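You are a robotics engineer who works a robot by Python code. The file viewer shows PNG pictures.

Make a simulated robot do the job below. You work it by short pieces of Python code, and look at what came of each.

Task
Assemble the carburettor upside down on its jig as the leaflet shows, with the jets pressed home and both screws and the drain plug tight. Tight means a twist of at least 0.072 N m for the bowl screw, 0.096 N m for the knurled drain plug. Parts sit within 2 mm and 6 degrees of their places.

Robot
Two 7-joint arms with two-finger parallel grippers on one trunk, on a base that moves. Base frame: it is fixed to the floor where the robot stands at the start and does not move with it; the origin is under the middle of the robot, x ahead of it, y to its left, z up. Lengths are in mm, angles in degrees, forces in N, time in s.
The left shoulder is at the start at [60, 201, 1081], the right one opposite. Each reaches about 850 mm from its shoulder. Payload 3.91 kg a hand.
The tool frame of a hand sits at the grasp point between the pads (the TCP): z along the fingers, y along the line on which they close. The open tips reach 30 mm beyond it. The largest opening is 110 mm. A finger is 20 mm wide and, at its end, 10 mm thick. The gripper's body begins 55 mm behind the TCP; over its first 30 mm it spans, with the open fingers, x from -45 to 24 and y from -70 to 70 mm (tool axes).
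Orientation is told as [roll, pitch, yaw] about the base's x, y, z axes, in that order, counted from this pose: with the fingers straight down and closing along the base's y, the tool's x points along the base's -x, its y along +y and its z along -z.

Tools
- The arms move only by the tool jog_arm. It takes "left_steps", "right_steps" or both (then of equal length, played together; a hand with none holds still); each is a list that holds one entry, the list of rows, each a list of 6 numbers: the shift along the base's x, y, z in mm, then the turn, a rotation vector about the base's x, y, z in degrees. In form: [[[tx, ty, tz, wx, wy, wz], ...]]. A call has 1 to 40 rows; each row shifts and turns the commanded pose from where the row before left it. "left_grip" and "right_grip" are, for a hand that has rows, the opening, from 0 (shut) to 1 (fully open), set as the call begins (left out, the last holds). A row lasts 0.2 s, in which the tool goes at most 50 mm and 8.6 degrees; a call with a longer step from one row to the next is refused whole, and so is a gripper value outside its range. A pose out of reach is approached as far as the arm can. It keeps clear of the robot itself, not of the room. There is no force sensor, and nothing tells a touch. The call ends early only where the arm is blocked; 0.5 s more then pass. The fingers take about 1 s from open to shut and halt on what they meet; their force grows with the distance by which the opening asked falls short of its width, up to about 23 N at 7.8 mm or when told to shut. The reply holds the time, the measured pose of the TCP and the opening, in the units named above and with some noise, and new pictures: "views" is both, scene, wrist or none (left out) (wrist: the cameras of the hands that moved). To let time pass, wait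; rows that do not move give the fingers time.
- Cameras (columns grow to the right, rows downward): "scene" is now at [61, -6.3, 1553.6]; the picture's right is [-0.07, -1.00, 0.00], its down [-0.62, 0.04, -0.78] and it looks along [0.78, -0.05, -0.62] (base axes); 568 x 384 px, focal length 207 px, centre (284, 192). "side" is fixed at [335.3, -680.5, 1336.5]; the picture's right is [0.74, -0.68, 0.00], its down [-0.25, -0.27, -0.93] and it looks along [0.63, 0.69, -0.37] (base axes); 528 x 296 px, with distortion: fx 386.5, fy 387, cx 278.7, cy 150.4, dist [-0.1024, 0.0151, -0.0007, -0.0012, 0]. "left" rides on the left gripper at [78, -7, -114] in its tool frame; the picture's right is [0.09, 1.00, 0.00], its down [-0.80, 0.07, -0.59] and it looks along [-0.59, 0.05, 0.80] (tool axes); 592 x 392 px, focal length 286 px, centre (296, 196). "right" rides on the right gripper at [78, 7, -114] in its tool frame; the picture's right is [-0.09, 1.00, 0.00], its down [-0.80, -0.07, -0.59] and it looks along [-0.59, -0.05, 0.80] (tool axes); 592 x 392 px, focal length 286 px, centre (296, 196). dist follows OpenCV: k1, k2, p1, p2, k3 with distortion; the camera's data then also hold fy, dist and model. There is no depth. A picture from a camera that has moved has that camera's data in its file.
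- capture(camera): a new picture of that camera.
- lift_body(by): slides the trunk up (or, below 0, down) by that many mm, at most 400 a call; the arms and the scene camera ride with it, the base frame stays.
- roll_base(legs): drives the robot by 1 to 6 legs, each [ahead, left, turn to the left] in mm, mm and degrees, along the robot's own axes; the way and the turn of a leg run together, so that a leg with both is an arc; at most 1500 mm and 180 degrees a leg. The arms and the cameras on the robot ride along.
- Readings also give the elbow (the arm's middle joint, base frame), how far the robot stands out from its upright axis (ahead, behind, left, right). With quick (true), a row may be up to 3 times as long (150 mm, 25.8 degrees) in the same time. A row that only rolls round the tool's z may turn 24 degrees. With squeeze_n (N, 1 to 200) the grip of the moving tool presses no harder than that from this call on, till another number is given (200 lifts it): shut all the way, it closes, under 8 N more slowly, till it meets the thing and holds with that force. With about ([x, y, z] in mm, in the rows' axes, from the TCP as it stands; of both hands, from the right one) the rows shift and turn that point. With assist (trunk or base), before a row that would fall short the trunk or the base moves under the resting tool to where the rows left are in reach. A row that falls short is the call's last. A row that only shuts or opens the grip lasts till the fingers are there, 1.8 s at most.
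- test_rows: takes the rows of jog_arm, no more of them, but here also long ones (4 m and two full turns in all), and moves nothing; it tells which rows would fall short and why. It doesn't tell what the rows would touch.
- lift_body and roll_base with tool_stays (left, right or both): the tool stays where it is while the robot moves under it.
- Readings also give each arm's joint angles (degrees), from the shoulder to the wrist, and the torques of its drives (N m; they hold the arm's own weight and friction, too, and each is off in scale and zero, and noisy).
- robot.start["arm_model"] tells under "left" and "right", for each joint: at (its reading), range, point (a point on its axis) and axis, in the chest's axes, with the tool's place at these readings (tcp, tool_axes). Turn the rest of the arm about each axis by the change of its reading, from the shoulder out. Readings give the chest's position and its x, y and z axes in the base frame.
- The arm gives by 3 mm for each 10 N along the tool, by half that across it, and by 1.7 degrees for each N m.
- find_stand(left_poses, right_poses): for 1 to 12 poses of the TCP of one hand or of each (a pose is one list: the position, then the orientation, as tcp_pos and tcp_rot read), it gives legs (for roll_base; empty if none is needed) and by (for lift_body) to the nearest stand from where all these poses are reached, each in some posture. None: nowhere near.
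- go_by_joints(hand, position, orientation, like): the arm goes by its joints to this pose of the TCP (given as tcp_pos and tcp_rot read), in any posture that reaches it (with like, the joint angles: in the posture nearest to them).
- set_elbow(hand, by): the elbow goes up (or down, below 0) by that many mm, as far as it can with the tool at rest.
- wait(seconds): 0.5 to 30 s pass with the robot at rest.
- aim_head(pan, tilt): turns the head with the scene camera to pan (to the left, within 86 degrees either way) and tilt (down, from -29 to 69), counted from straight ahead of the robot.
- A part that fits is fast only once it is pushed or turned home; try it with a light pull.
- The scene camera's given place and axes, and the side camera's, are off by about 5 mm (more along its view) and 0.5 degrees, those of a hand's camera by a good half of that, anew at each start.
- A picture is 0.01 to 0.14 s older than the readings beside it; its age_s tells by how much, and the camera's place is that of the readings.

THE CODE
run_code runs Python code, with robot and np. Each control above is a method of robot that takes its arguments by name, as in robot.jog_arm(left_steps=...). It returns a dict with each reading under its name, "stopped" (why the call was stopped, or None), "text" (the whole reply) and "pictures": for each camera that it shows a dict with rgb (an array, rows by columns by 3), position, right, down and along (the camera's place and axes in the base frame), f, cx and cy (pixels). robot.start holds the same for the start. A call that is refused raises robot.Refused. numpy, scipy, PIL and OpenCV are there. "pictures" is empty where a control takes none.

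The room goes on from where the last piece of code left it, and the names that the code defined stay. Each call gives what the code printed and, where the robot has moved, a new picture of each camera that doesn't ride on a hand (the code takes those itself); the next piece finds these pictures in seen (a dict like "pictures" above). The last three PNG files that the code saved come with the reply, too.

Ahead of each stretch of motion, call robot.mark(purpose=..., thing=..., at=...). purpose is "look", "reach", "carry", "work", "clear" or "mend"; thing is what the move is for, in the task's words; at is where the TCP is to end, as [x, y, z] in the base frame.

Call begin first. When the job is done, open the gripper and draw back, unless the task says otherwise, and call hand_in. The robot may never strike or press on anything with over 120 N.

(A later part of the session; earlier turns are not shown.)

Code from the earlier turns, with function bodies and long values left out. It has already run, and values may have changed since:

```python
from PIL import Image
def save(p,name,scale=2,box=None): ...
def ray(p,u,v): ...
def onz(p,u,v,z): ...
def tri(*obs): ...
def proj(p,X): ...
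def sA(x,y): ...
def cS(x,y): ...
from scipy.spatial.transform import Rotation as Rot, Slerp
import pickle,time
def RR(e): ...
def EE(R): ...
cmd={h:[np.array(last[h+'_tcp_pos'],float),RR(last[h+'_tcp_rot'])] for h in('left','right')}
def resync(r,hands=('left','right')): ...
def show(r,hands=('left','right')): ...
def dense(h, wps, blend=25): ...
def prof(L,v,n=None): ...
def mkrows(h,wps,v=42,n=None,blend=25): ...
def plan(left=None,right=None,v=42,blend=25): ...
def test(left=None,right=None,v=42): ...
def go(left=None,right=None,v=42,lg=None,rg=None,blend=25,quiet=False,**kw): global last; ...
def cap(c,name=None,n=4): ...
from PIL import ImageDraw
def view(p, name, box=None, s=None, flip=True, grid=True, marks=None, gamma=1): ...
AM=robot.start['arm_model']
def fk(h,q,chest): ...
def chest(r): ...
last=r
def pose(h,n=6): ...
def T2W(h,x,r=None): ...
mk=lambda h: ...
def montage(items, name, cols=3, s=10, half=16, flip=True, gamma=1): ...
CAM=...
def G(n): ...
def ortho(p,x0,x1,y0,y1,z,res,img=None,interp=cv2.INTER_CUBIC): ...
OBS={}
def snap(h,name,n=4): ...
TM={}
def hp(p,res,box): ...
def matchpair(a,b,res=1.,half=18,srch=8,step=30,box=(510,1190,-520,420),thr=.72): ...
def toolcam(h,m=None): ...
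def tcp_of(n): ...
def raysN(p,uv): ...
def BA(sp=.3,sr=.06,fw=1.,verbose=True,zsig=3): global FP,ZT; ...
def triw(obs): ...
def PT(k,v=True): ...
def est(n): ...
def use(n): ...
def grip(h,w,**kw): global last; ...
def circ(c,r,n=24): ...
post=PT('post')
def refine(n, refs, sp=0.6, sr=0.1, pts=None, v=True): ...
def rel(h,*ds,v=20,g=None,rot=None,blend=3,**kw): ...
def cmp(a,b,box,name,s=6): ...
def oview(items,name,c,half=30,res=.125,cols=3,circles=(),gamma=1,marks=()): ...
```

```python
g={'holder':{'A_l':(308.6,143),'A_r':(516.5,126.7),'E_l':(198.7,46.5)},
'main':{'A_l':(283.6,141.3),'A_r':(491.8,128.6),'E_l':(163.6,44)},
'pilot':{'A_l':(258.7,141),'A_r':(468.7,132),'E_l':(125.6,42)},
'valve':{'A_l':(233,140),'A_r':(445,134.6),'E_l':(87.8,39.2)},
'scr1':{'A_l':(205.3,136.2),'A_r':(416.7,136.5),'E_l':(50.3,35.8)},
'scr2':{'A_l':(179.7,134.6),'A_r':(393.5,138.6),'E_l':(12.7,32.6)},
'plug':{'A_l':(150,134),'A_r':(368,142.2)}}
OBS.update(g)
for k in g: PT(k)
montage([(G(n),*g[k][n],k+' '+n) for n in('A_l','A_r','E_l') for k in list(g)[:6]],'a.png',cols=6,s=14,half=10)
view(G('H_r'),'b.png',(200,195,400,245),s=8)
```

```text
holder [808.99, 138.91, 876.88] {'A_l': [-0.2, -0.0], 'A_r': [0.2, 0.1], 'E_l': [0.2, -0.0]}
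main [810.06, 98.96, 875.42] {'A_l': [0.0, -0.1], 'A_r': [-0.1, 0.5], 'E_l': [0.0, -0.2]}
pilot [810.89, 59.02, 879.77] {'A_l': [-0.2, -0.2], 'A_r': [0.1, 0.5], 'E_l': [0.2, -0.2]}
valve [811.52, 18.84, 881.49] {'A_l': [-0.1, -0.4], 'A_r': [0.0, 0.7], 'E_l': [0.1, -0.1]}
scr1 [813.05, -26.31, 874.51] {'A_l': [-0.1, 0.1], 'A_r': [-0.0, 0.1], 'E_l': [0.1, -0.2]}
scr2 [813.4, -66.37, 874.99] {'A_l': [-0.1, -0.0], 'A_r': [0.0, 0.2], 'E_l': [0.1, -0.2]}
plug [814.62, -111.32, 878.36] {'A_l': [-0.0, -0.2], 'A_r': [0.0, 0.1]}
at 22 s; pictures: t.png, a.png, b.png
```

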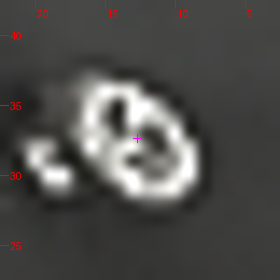

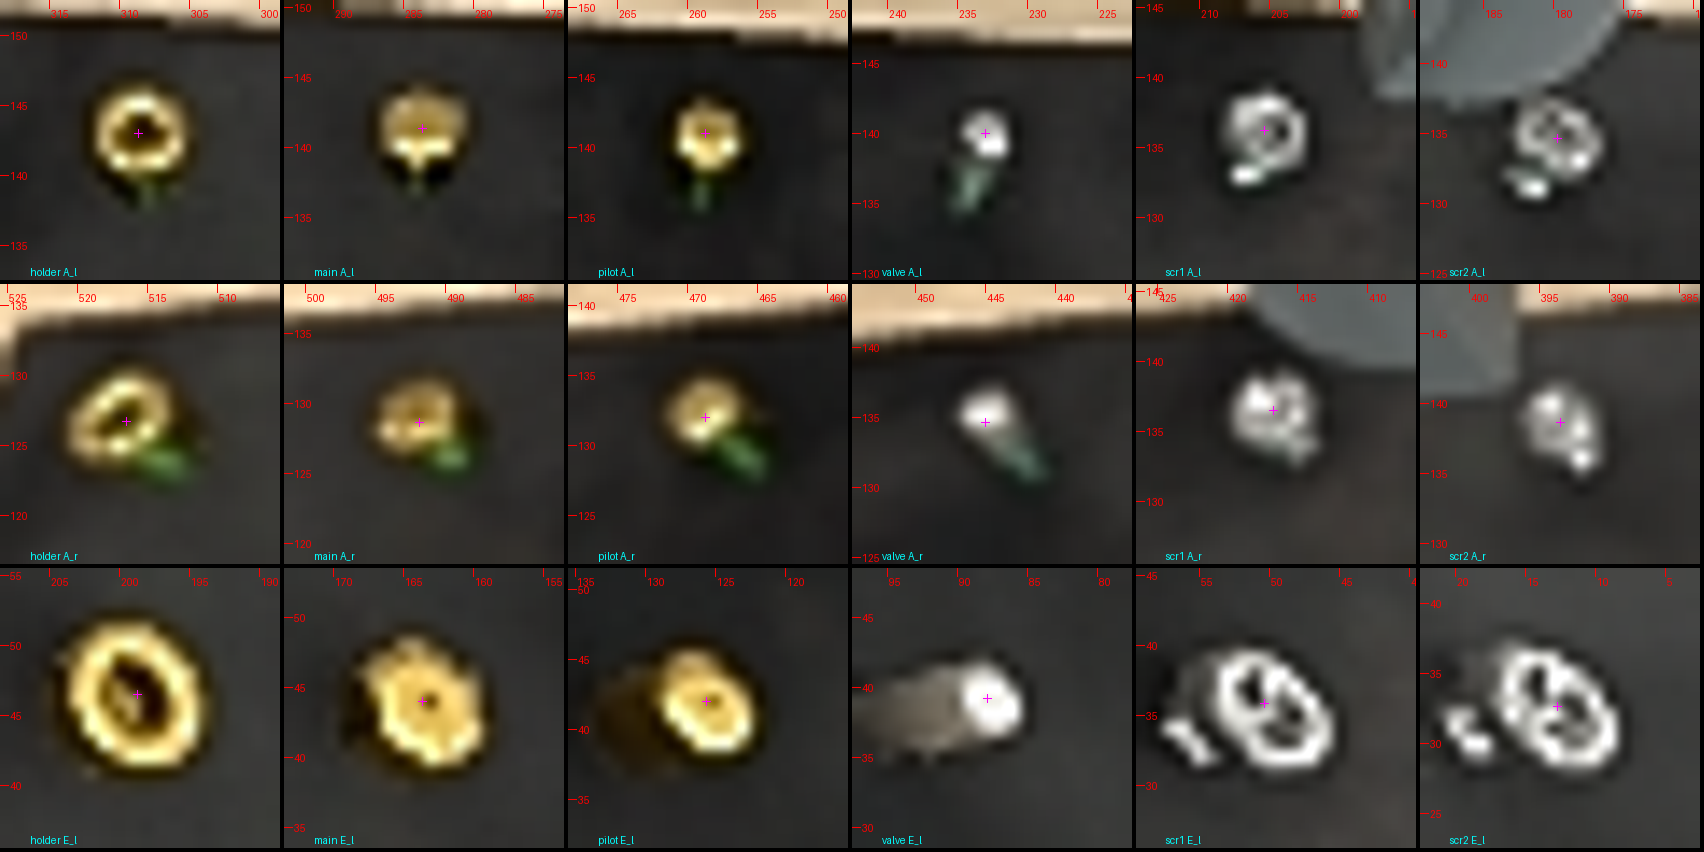

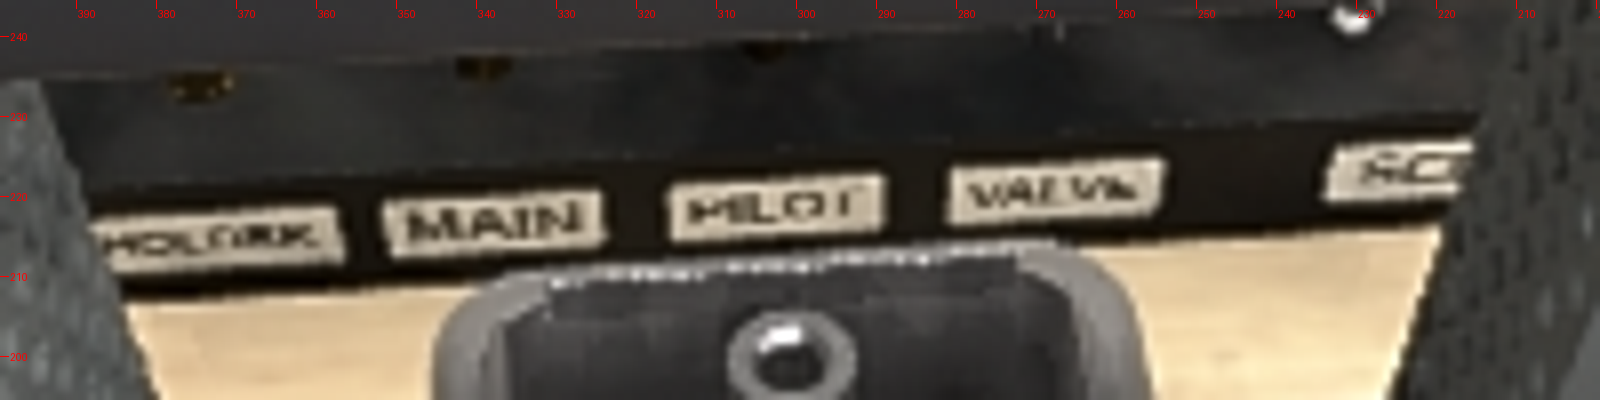

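```python
def frame(z,x):
    z=np.array(z,float);z/=np.linalg.norm(z);x=np.array(x,float);x=x-z*(x@z);x/=np.linalg.norm(x);return np.array([x,np.cross(z,x),z]).T
Rz=lambda a:Rot.from_euler('z',a,degrees=True).as_matrix()
Ry=lambda a:Rot.from_euler('y',a,degrees=True).as_matrix()
Rx=lambda a:Rot.from_euler('x',a,degrees=True).as_matrix()
Robs=Rz(1.8)@frame([0,np.cos(np.radians(10)),-np.sin(np.radians(10))],[0,0,1])
Pobs=np.array([660,-33,962.])
mid=Slerp([0,1],Rot.from_matrix([cmd['right'][1],Robs]))(.6).as_matrix()
Wr=[([660,61,1035],None),([660,-75,1035],mid),([660,-60,985],Robs),(Pobs,None)]
test(right=Wr)
from scipy.optimize import minimize
def ik(h,pos,R,q0,ch=None,w=.002,elbow=None):
    ch=ch or chest(last);rg=np.array(AM[h]['range']);q0=np.array(q0,float)
    def f(q):
        p,Rq,pts=fk(h,q,ch);r=[(p-pos),Rot.from_matrix(Rq@R.T).as_rotvec(degrees=True)*3,(q-q0)*w]
        if elbow is not None: r.append((pts[3]-elbow)*.01)
        return np.concatenate(r)
    s=least_squares(f,np.clip(q0,rg[:,0]+.1,rg[:,1]-.1),bounds=(rg[:,0],rg[:,1]));return s.x,np.linalg.norm(s.fun[:6])
def track(h,wps,q=None,pr=True,start=None):
    sv=cmd[h]
    if start: cmd[h]=start
    L,pos,rot=dense(h,wps);cmd[h]=sv;q=np.array(last[h+'_joint angles']) if q is None else q;out=[]
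    for t in np.linspace(0,L,max(2,int(L/30))):
        q,e=ik(h,pos(t),rot(t),q,w=.01);out.append((q,e,fk(h,q,chest(last))))
    if pr:
        for q,e,f in out[::max(1,len(out)//6)]+[out[-1]]: print(q,round(e,1),'tcp',f[0],'elb',f[2][3],'wr',f[2][5])
    return out
o=track('right',Wr)
```

```text
every row is in reach
[-36.9  53.   11.4  82.8 -26.3  62.3  58.9] 0.0 tcp [660.2  63.  976.5] elb [ 525.2 -178.  1326.5] wr [ 660.2   63.  1181.5]
[-30.7  45.1  14.6  82.7 -16.8  68.   57.6] 0.0 tcp [ 660.    36.8 1035. ] elb [ 515.3 -227.6 1345.7] wr [ 682.6   12.3 1237.3]
[-16.1  40.1  17.6  89.5  -1.9  63.8  55.6] 0.0 tcp [ 660.    -8.5 1035. ] elb [ 518.2 -292.5 1343.4] wr [ 713.1  -83.6 1218.2]
[-0.7 36.9 20.3 96.  13.9 61.8 51.2] 0.0 tcp [ 660.   -53.8 1035. ] elb [ 511.8 -350.8 1334.6] wr [ 724.4 -179.4 1183.7]
[ 11.6  38.8  22.7 102.2  29.7  57.8  47. ] 0.0 tcp [ 660.   -71.  1021.7] elb [ 516.3 -390.9 1312.6] wr [ 714.7 -238.9 1125.9]
[ 21.9  46.1  27.1 109.2  46.8  50.   40.1] 0.0 tcp [660.  -63.5 996.7] elb [ 534.5 -426.3 1269. ] wr [ 685.5 -258.9 1053.4]
[ 24.9  56.8  30.5 111.3  57.4  41.8  31.2] 0.0 tcp [660. -33. 962.] elb [ 564.9 -436.2 1213.1] wr [ 666.3 -234.8  997.6]
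at 22 s; pictures: scene, side
```

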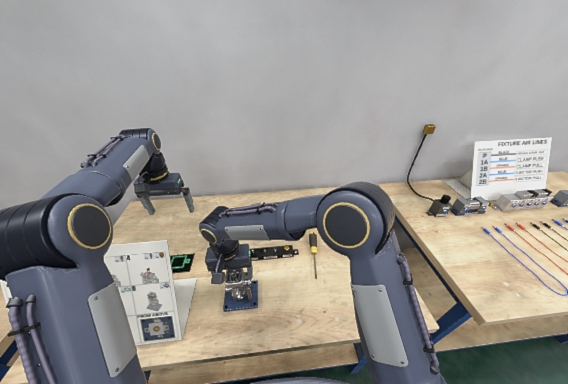

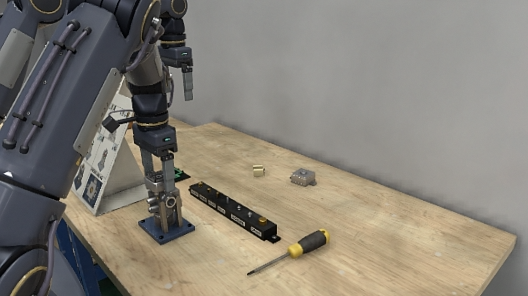

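```python
def raw(h,rows,g=None,**kw):
    global last
    a={h+'_steps':[[[float(x) for x in r] for r in rows]]}
    if g is not None: a[h+'_grip']=g/110
    r=robot.jog_arm(**a,**kw);last=r
    if 'about' not in kw:
        for x in rows: cmd[h]=[cmd[h][0]+x[:3],Rot.from_rotvec(np.radians(x[3:])).as_matrix()@cmd[h][1]]
    if r['stopped']: print('STOPPED',r['text']);resync(r,[h])
    show(r,[h]);return r
def Z(*zs): return [[0,0,z,0,0,0] for z in zs]
robot.mark(purpose='clear',thing='carburettor body',at=[660,61,1030])
raw('right',Z(7,0,0,0,8,20,15),g=110)
snap('right','J_r');refine('J_r',['A_r','A_l','E_r','pre','H_r'])
view(G('J_r'),'a.png',(235,70,365,170))
```

```text
right [ 660.9   60.5 1027.3] [0.  0.2 1.7] w 109.7 q [-38.   48.7  12.3  80.  -24.3  69.2  57.7] elb [509.1, -190.6, 1344.2]
t 24.3 stopped None chest [252.6, -58.3, 1079.3] base [249.8, -59.8, -0.3]
J_r 201 pts rms 0.67 e [-0.49, 0.63, 0.51, -0.0, 0.07, 0.08] tcp [660.13, 61.25, 1025.7] [-0.03, 0.08, 1.74]
at 24 s; pictures: scene, side, a.png
```

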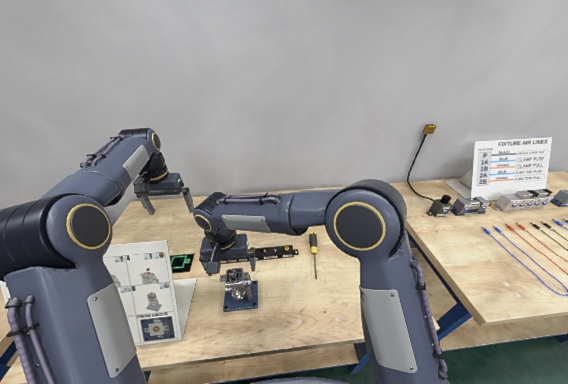

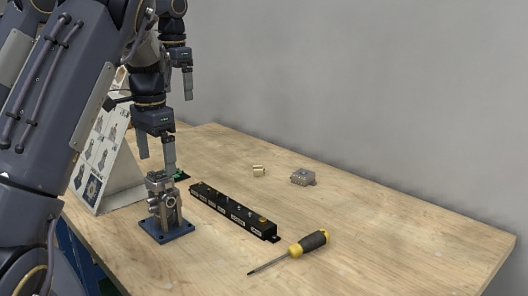

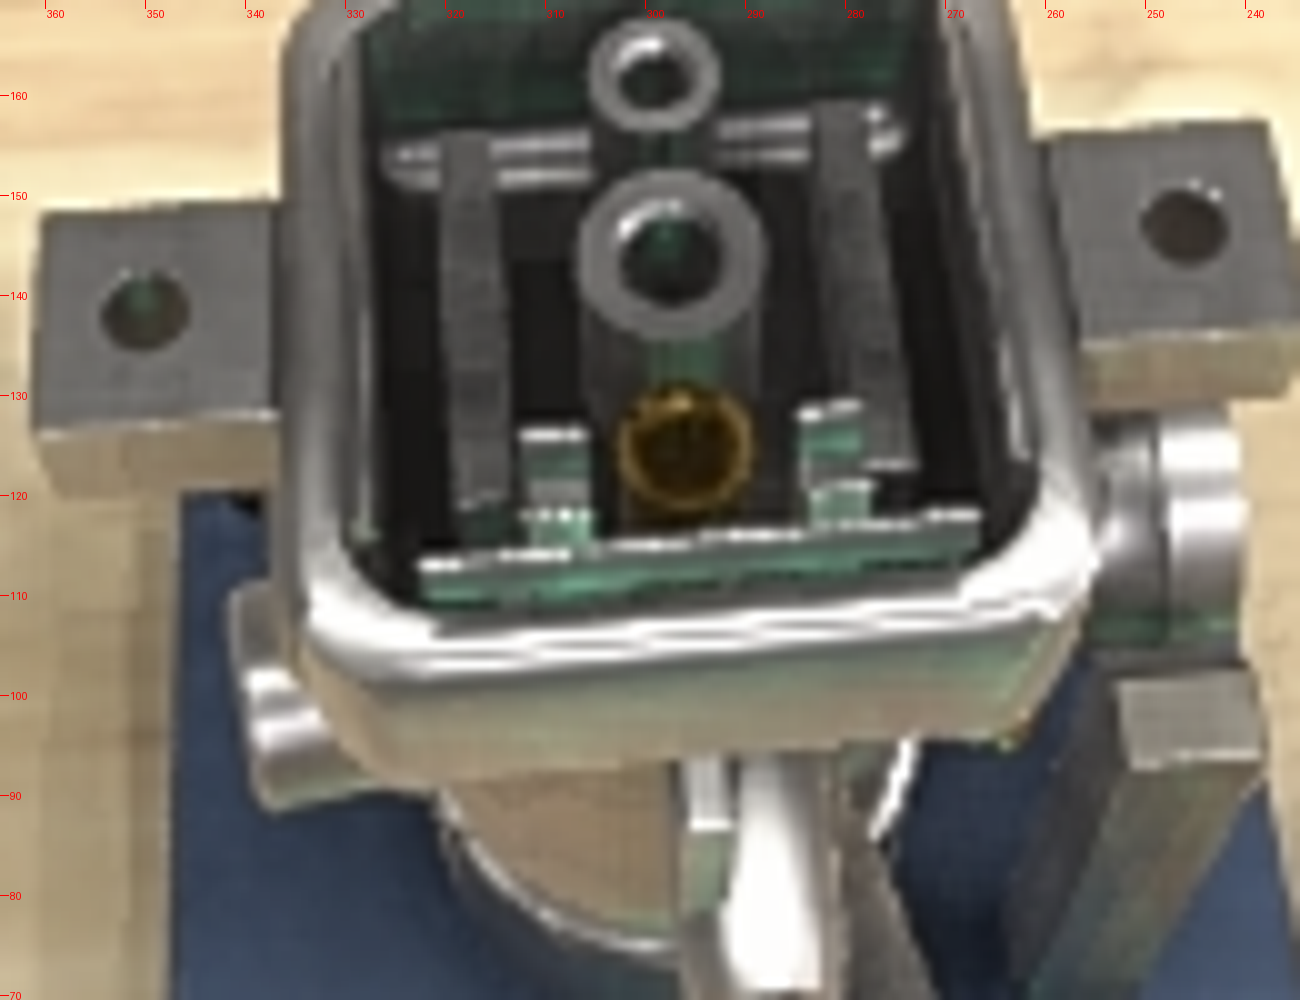

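```python
OBS['earL']={'J_r':(350.1,138.3)};OBS['earR']={'J_r':(246.0,146.8)};OBS['ctr']={'J_r':(297.4,144.2)};OBS['pil']={'J_r':(299.1,162.1)};OBS['val']={'J_r':(296.0,124.8)}
for k,z in(('earL',972.3),('earR',972.3),('ctr',974.1),('pil',974.1),('val',968.9)): print(k,np.round(onz(G('J_r'),*OBS[k]['J_r'],z),2).tolist())
Wr=[([660,30,1040],None),([660,-75,1030],mid),([660,-60,985],Robs),(Pobs,None)]
Wl=[([809,150,1030],[0,0,1.5]),([809,139,935],None)]
robot.mark(purpose='reach',thing='jet holder',at=[809,139,895])
go(left=Wl,right=Wr,lg=30,v=38,blend=35)
snap('left','K_l');snap('right','K_r')
view(G('K_l'),'a.png',(180,60,400,200));view(G('K_r'),'b.png',(200,0,400,170))
```

```text
earL [659.11, 95.26, 972.3]
earR [661.41, 26.38, 972.3]
ctr [660.53, 60.75, 974.1]
pil [673.96, 61.18, 974.1]
val [649.3, 60.46, 968.9]
left [810.  139.2 934.6] [0.  0.  1.7] w 30.4 q [-12.8  46.7 -17.   79.6  -9.4  55.5   8.1] elb [551.4, 169.5, 1316.3]
right [659.7 -34.6 963.3] [ -3.3  80.  -91.6] w 109.7 q [ 24.5  56.   29.9 112.1  58.7  42.   30.7] elb [563.8, -434.4, 1220.3]
t 29.7 stopped None chest [253.8, -59.7, 1079.9] base [249.8, -59.8, -0.3]
 err [ 1.   0.2 -0.4]
 err [-0.3 -1.6  1.3]
at 30 s; pictures: scene, side, a.png, b.png
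```

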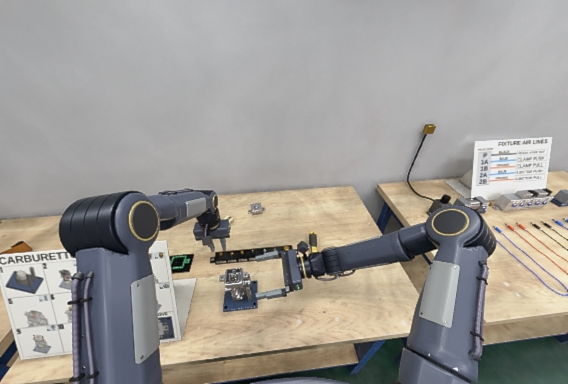

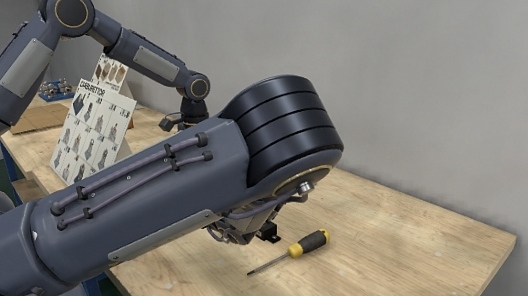

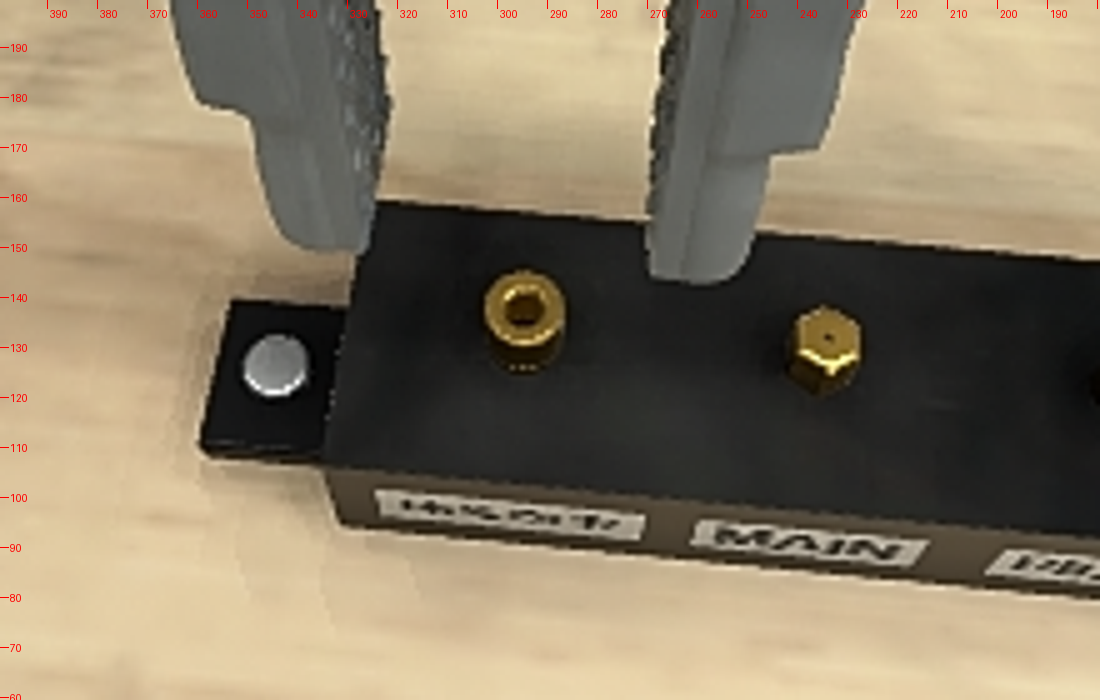

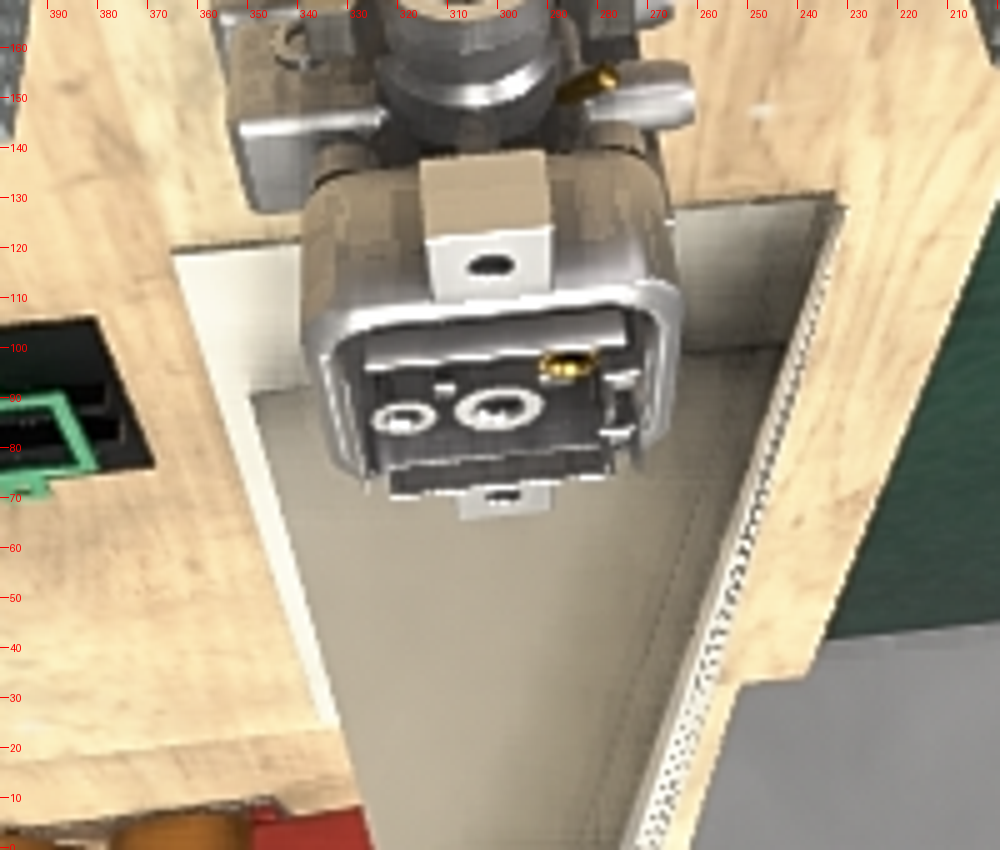

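```python
OBS['earR']['K_r']=(301.4,116.6);OBS['earL']['K_r']=(298.9,70.4);OBS['ctr']['K_r']=(299.6,87.8);OBS['pil']['K_r']=(318.7,85.9)
OBS['holder']['K_l']=(294.5,138.0);OBS['main']['K_l']=(233.7,131.8)
OBS['holder']['E_l']=(198.8,46.4);OBS['main']['E_l']=(163.2,44);OBS['main']['A_r']=(491.9,129.1)
OBS['valve']={'A_l':(233,139.8),'A_r':(445,135.2),'E_l':(87.7,39.1)};OBS['pilot']={'A_l':(258.6,140.8),'A_r':(468.8,132.4),'E_l':(125.4,41.8)}
for a in('A_r','A_l','E_l','E_r'): print(matchpair(a,'K_l',srch=4),matchpair(a,'K_r',srch=10,thr=.6),end='; ')
montage([(G('K_l'),333.9,106.6),(G('A_l'),324,128),(G('E_l'),221,27.5),(G('A_r'),527,111),(G('K_l'),323.5,159.3),(G('A_l'),321.5,152),(G('E_l'),223,65),(G('A_r'),525,133.5)],'c.png',cols=4,gamma=.5,s=12)
for k in('earL','earR','ctr','pil','holder','main'): PT(k)
view(G('K_r'),'b.png',(255,55,345,135),flip=False,marks=[OBS[k]['K_r'] for k in('earL','earR','ctr','pil')])
view(G('K_l'),'a.png',(220,115,310,155),marks=[OBS[k]['K_l'] for k in('holder','main')],gamma=.6)
```

```text
7 28; 5 24; 14 29; 5 7; earL [659.77, 95.55, 969.5] {'J_r': [-0.2, -0.9], 'K_r': [1.0, -0.8]}
earR [661.79, 25.57, 969.49] {'J_r': [-0.5, -1.3], 'K_r': [1.1, -0.7]}
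ctr [660.78, 60.5, 971.82] {'J_r': [-0.3, -1.2], 'K_r': [1.2, -0.8]}
pil [674.34, 60.95, 971.81] {'J_r': [-0.3, -1.2], 'K_r': [1.2, -0.9]}
holder [809.47, 138.65, 877.65] {'A_l': [-0.4, 0.4], 'A_r': [0.2, 0.6], 'E_l': [-0.3, 0.6], 'K_l': [0.3, -0.6]}
main [810.27, 98.63, 876.92] {'A_l': [-0.2, 0.4], 'A_r': [0.0, 0.4], 'E_l': [-0.3, 0.2], 'K_l': [0.2, -0.4]}
at 30 s; pictures: c.png, b.png, a.png
```

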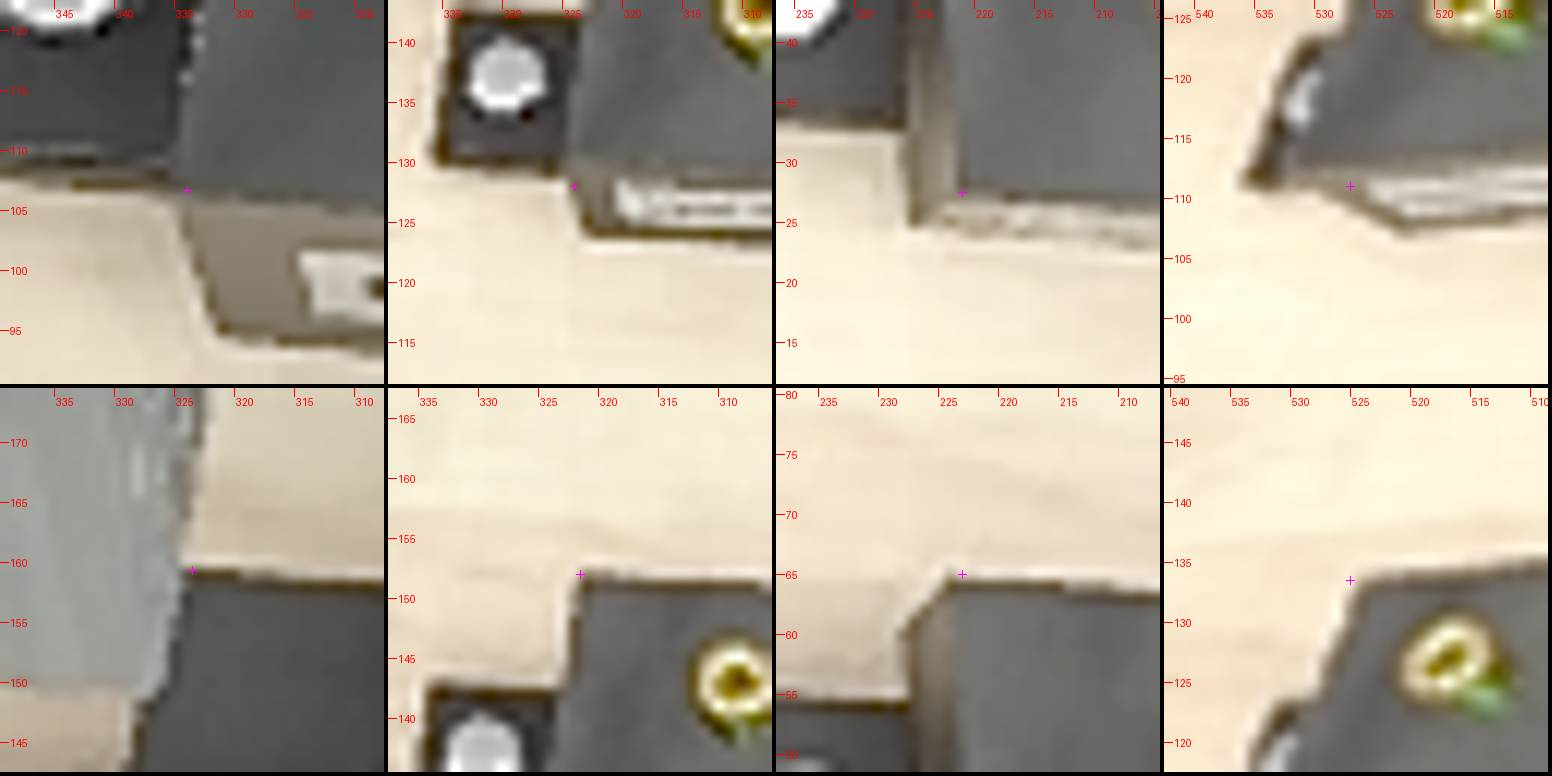

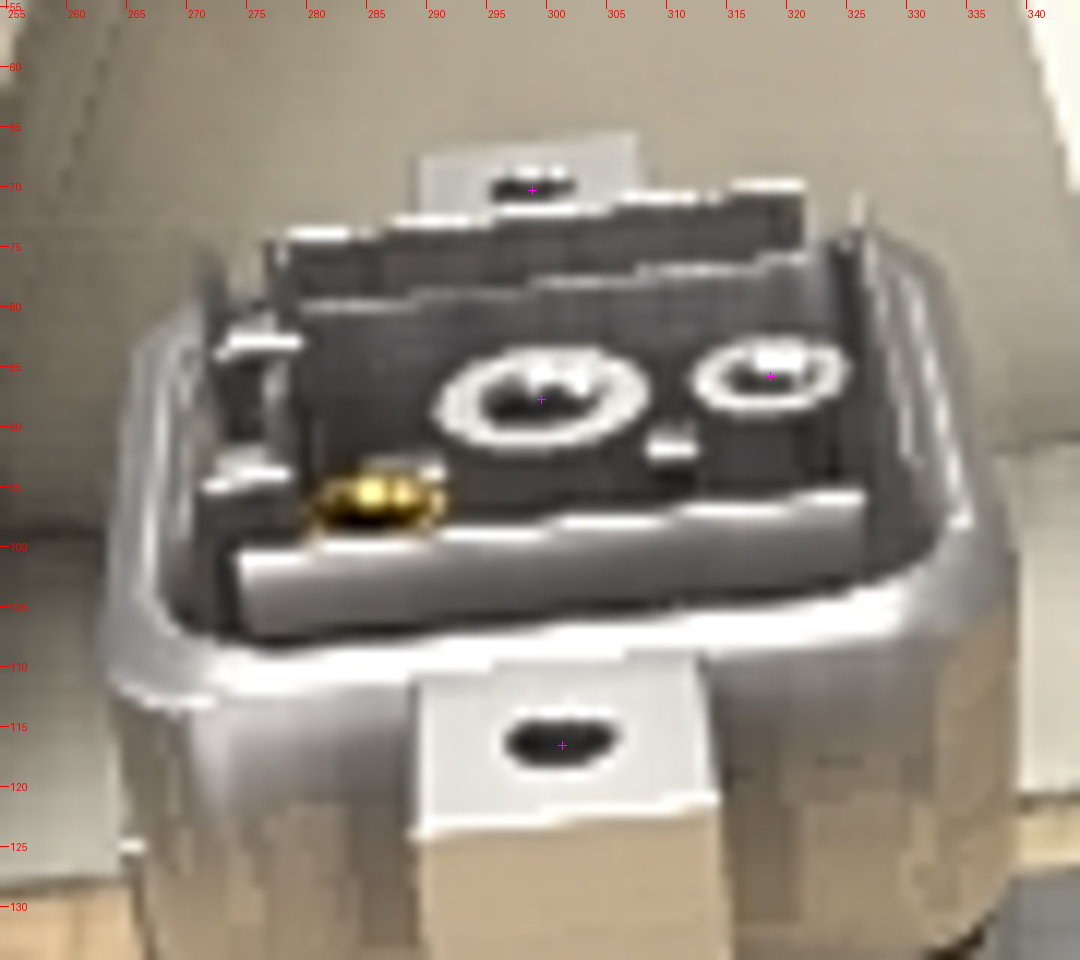

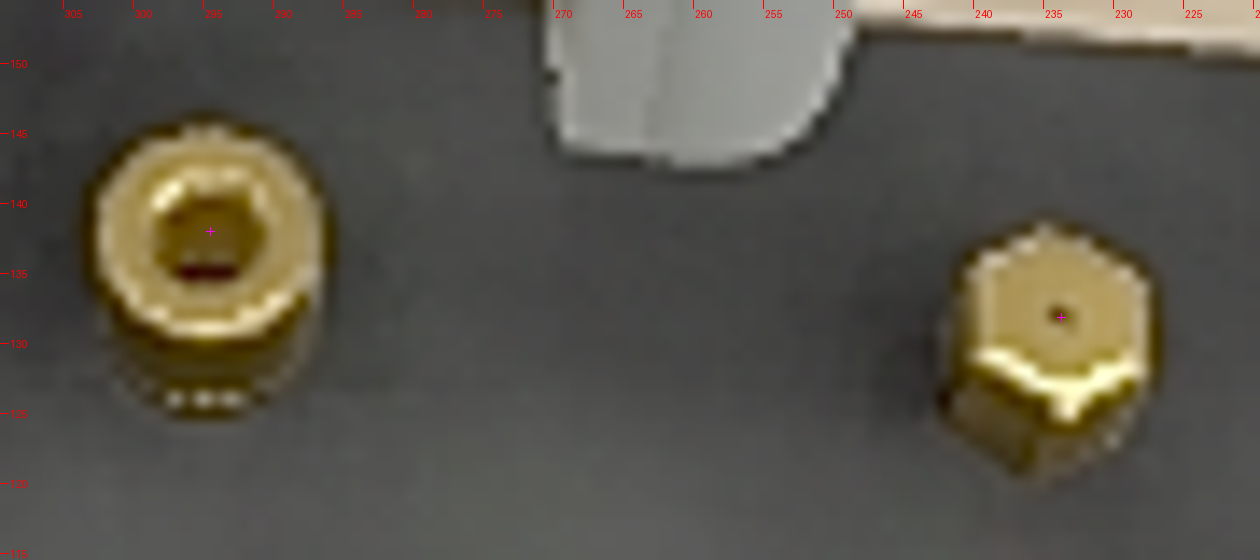

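```python
OBS['rackBL']={'A_l':(321.6,151.7),'E_l':(223.6,64.6),'A_r':(524.6,133.4)}
OBS['rackFL']={'K_l':(334.1,106.5),'A_l':(324.3,128.8),'E_l':(221.4,27.3)}
OBS['earR']['K_r']=(301.3,116.3);OBS['earL']['K_r']=(298.8,70.2)
# thin the match set so that the solve stays quick
def thin(m=14):
    pairs={}
    for k in TM: pairs.setdefault(k[2:],[]).append(k)
    rng=np.random.default_rng(0)
    for v in pairs.values():
        if len(v)>m:
            for i in rng.permutation(len(v))[m:]: del TM[v[i]]
for k in [k for k in TM if k[3] in('F_r','G_r','I_r')]: del TM[k]
t0=time.time();BA(sp=.45,sr=.06);print(time.time()-t0)
for k in('earL','earR','ctr','pil','holder','main','pilot','valve','rackBL','rackFL','post'): PT(k)
print(est('K_l')[0],EE(est('K_l')[1]))
```

```text
rms [0.38, 0.34, 0.57, 0.74] ZT 840.3 0.45 FP [9.45, 28.14, 0.6] [0.12, 0.57, 0.23]
left [-0.34, -2.01, -4.7, 0.03, -0.13, 0.02] [0.17, 0.32, 0.53, 0.04, 0.03, 0.03]
right [-0.58, -1.99, -6.33, 0.2, -0.3, -0.22] [0.16, 0.28, 0.51, 0.03, 0.03, 0.03]
side [1.54, -1.08, -0.36, 0.01, 0.2, 0.01] [0.56, 0.45, 0.64, 0.01, 0.03, 0.01]
scene [0.0, 0.0, -0.0, 0.0, 0.0, 0.0] [4.0, 4.0, 7.0, 0.5, 0.5, 0.5]
  0left [-0.45, 0.18, -0.11, 0.03, 0.04, 0.01]
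  0right [0.6, 0.75, 0.04, 0.04, -0.08, -0.02]
  A_l [-0.01, -0.29, -0.14, -0.09, -0.05, 0.01]
  A_r [0.27, -0.07, 0.41, -0.01, 0.02, -0.07]
  B_r [0.42, 0.35, 0.25, 0.03, -0.04, -0.02]
  C_r [-0.7, -0.95, 0.11, -0.04, 0.02, 0.02]
  E_l [0.29, -0.15, 0.19, -0.0, -0.02, -0.02]
  E_r [-0.17, 0.08, -0.62, 0.03, 0.04, -0.01]
  H_r [0.33, -0.1, -0.14, -0.01, 0.01, 0.03]
  J_r [-0.4, 0.5, 0.3, 0.01, 0.04, 0.05]
  K_l [-0.53, 0.07, -0.14, 0.06, 0.03, -0.02]
  K_r [0.32, 0.02, 0.17, -0.02, -0.06, 0.05]
  leaf2 [-0.65, 0.24, -0.25, -0.02, 0.03, -0.04]
  pre [0.66, -0.62, -0.09, 0.01, 0.01, 0.01]
33.702489614486694
earL [659.06, 95.23, 970.19] {'J_r': [0.0, 0.0], 'K_r': [-0.0, 0.0]}
earR [661.32, 26.14, 970.17] {'J_r': [0.0, 0.0], 'K_r': [-0.0, 0.0]}
ctr [660.23, 60.61, 972.31] {'J_r': [-0.0, -0.1], 'K_r': [0.1, -0.1]}
pil [673.72, 61.03, 972.29] {'J_r': [-0.0, -0.0], 'K_r': [0.0, -0.0]}
holder [808.8, 138.71, 875.69] {'A_l': [-0.2, 0.1], 'A_r': [0.3, 0.2], 'E_l': [0.0, 0.3], 'K_l': [0.1, -0.2]}
main [809.64, 98.62, 874.76] {'A_l': [-0.1, 0.1], 'A_r': [-0.0, 0.1], 'E_l': [0.0, -0.1], 'K_l': [0.0, -0.0]}
pilot [810.33, 58.78, 878.7] {'A_l': [-0.2, 0.0], 'A_r': [0.1, 0.1], 'E_l': [0.2, -0.1]}
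valve [811.13, 18.67, 880.26] {'A_l': [-0.1, -0.1], 'A_r': [0.1, 0.1], 'E_l': [0.1, 0.0]}
rackBL [827.32, 163.59, 866.28] {'A_l': [0.0, 0.2], 'E_l': [0.0, -0.2], 'A_r': [-0.2, 0.2]}
rackFL [789.16, 162.78, 862.75] {'K_l': [-0.0, -0.5], 'A_l': [0.0, 0.9], 'E_l': [0.1, 0.2]}
post [660.05, 60.61, 904.19] {'A_l': [0.0, -0.1], 'A_r': [-0.0, 0.1]}
[809.7 140.3 934. ] [-0.  -0.1  1.6]
at 30 s; pictures: none, as the robot has not moved
```

```python
def to(n,target,v=15,pre=None,R=None,**kw):
    # relative move from the pose estimated for picture n
    h=CAM[n];e=est(n);d=np.array(target,float)-e[0];rot=None
    if R is not None: rot=Rot.from_matrix(R@e[1].T).as_rotvec(degrees=True)
    print('delta',np.round(d,2).tolist())
    if pre: return rel(h,[d[0],d[1],d[2]*pre],[0,0,d[2]*(1-pre)],v=v,rot=rot,**kw)
    return rel(h,d,v=v,rot=rot,**kw)
to('K_l',[808.8,138.7,897.2],pre=.5,g=20)
snap('left','L_l');refine('L_l',['K_l','A_l','E_l'])
view(G('L_l'),'a.png',(255,130,345,200),marks=[PT('holder',False)],gamma=.7)
```

```text
delta [-0.9, -1.57, -36.76]
left [808.2 138.3 898. ] [0.  0.  1.7] w 20.6 q [-11.6  50.  -16.8  80.9  -9.3  50.8   8.3] elb [560.5, 170.2, 1301.5]
t 31.1 stopped None chest [253.8, -59.7, 1080.0] base [249.8, -59.8, -0.3]
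 err [ 0.1  0.9 -0.2]
L_l 12 pts rms 0.9 e [-1.05, -0.42, -0.36, -0.07, 0.04, -0.11] tcp [807.85, 138.23, 898.67] [-0.08, 0.04, 1.55]
at 31 s; pictures: scene, side, a.png
```

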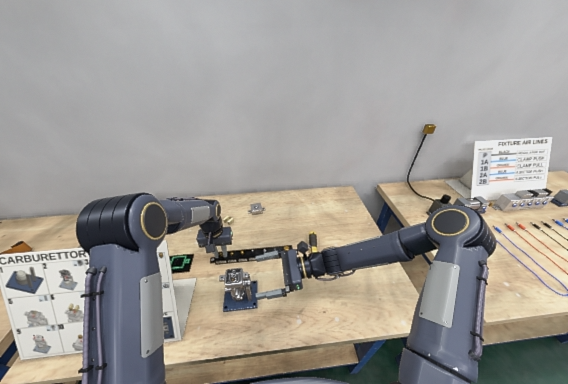

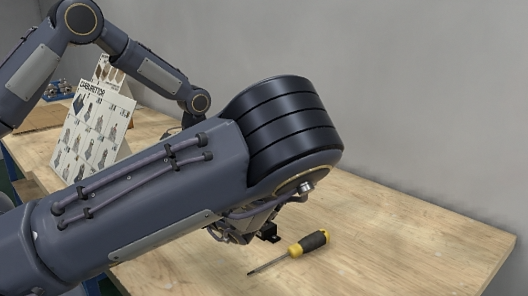

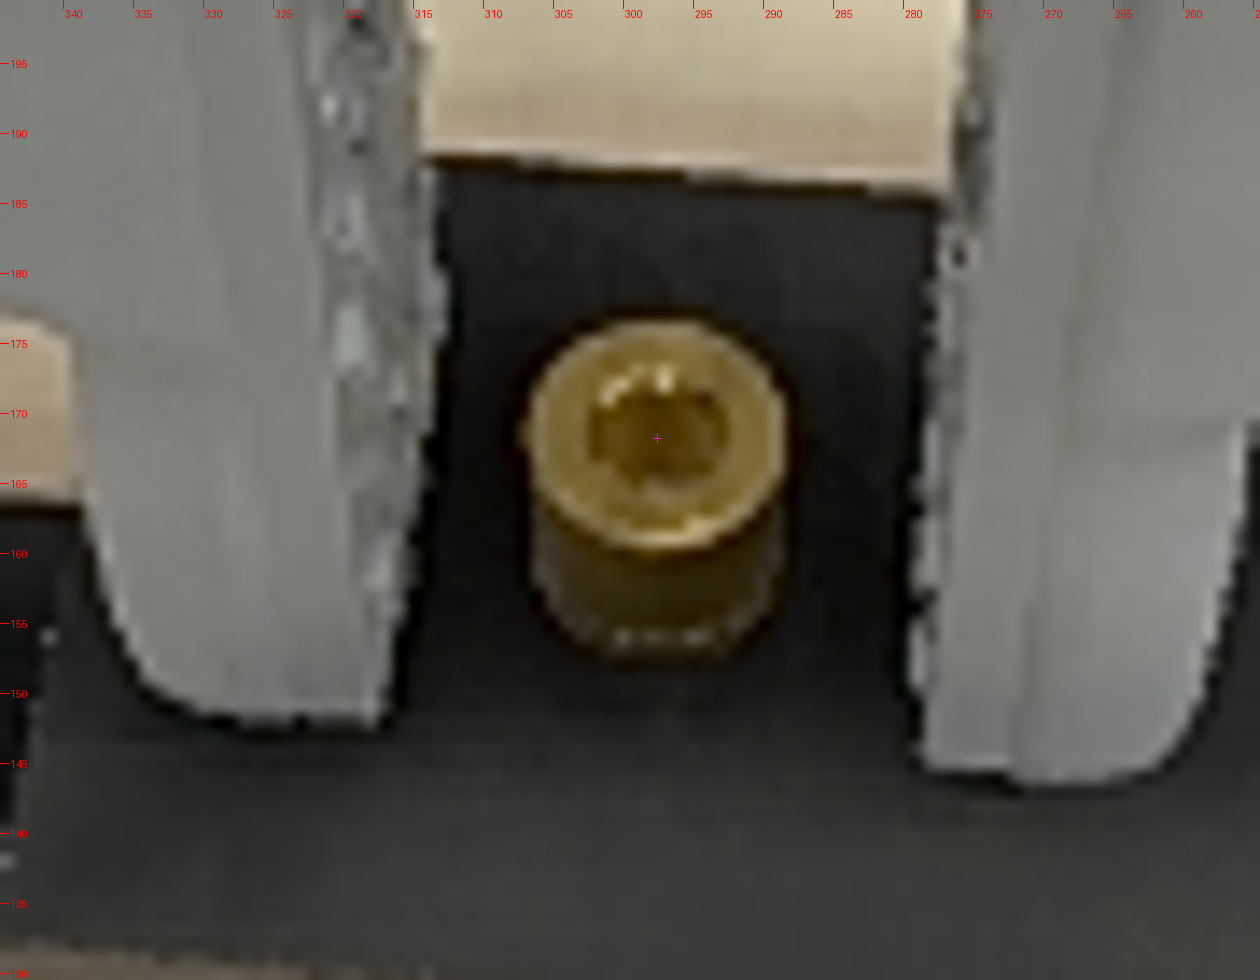

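```python
raw('left',Z(-1,0,0,0),g=0)
snap('left','M_l');refine('M_l',['K_l','L_l','E_l'])
robot.mark(purpose='carry',thing='jet holder',at=[660,61,1025])
rel('left',[0,0,45],v=14)
snap('left','N_l');snap('right','N_r')
view(G('M_l'),'a.png',(265,125,330,190),gamma=.7,s=12);view(G('N_l'),'b.png',(265,125,330,190),gamma=.7,s=12)
```

```text
left [808.8 137.7 899.1] [0.  0.1 1.7] w 9.6 q [-11.5  50.2 -16.8  80.6  -9.3  50.9   8.3] elb [563.4, 166.9, 1303.5]
t 32.0 stopped None chest [253.8, -59.7, 1079.9] base [249.8, -59.8, -0.3]
M_l 15 pts rms 0.41 e [-0.22, 0.02, -0.96, -0.09, 0.08, -0.01] tcp [808.6, 138.32, 897.79] [-0.01, 0.18, 1.57]
left [811.  139.  941.5] [0.  0.1 1.7] w 9.5 q [-13.2  46.  -16.9  79.2  -9.5  56.8   8.3] elb [546.3, 171.4, 1319.3]
t 33.3 stopped None chest [253.7, -59.7, 1080.0] base [249.8, -59.8, -0.3]
 err [ 2.9  1.6 -0.7]
at 33 s; pictures: scene, side, a.png, b.png
```

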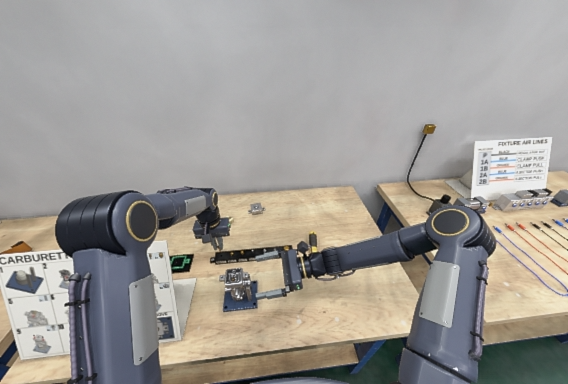

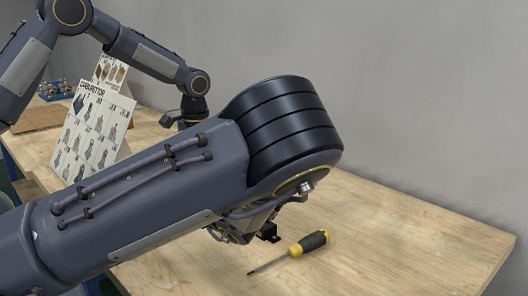

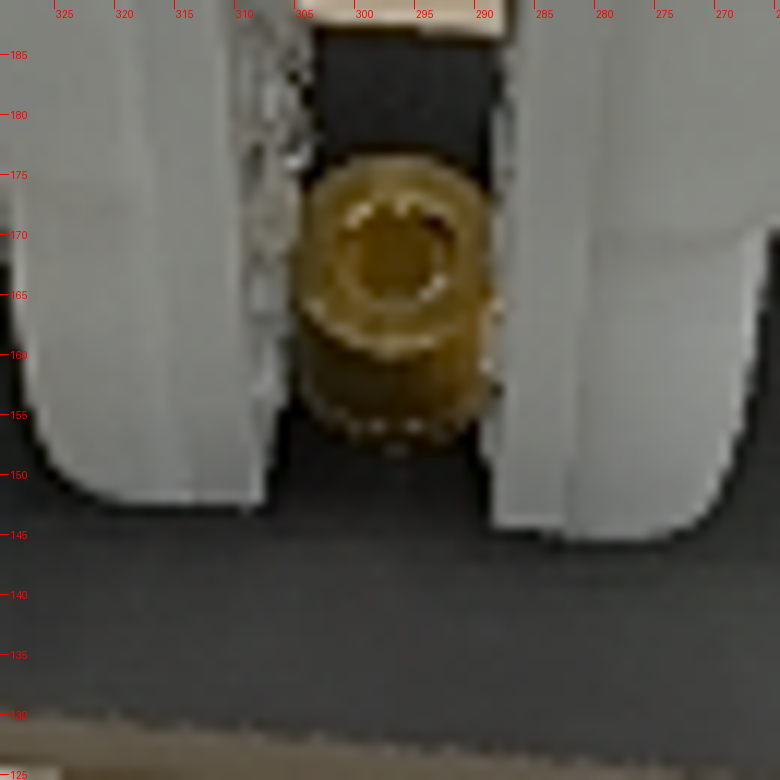

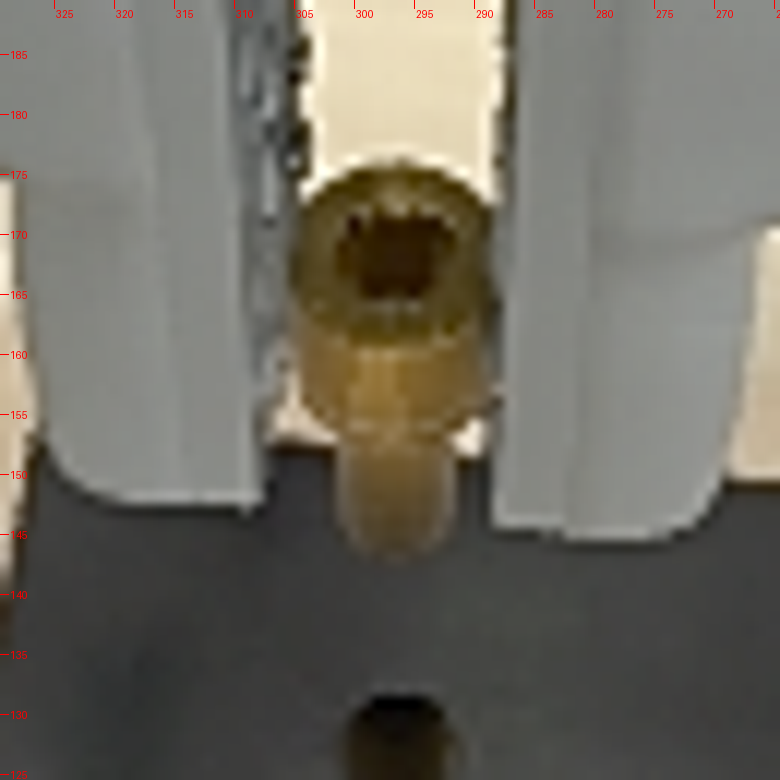

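```python
go(left=[([795,130,1010],None),([690,75,1050],None),([659.5,60,1045],None),([659.5,60,1029],None)],v=36,blend=30)
snap('left','O_l');snap('right','O_r')
view(G('O_l'),'a.png',(230,100,370,190),gamma=.8);view(G('O_r'),'b.png',(255,30,345,120),flip=False,marks=[OBS[k]['K_r'] for k in('earL','earR','ctr','pil')])
```

```text
left [ 658.9   60.4 1030.1] [0.  0.1 1.7] w 9.5 q [-33.8  22.5 -16.7 107.  -15.   58.6  28.5] elb [420.1, 181.6, 1396.0]
t 35.5 stopped None chest [253.4, -59.8, 1080.0] base [249.8, -59.8, -0.3]
 err [-0.6  0.4  1.1]
at 36 s; pictures: scene, side, a.png, b.png
```

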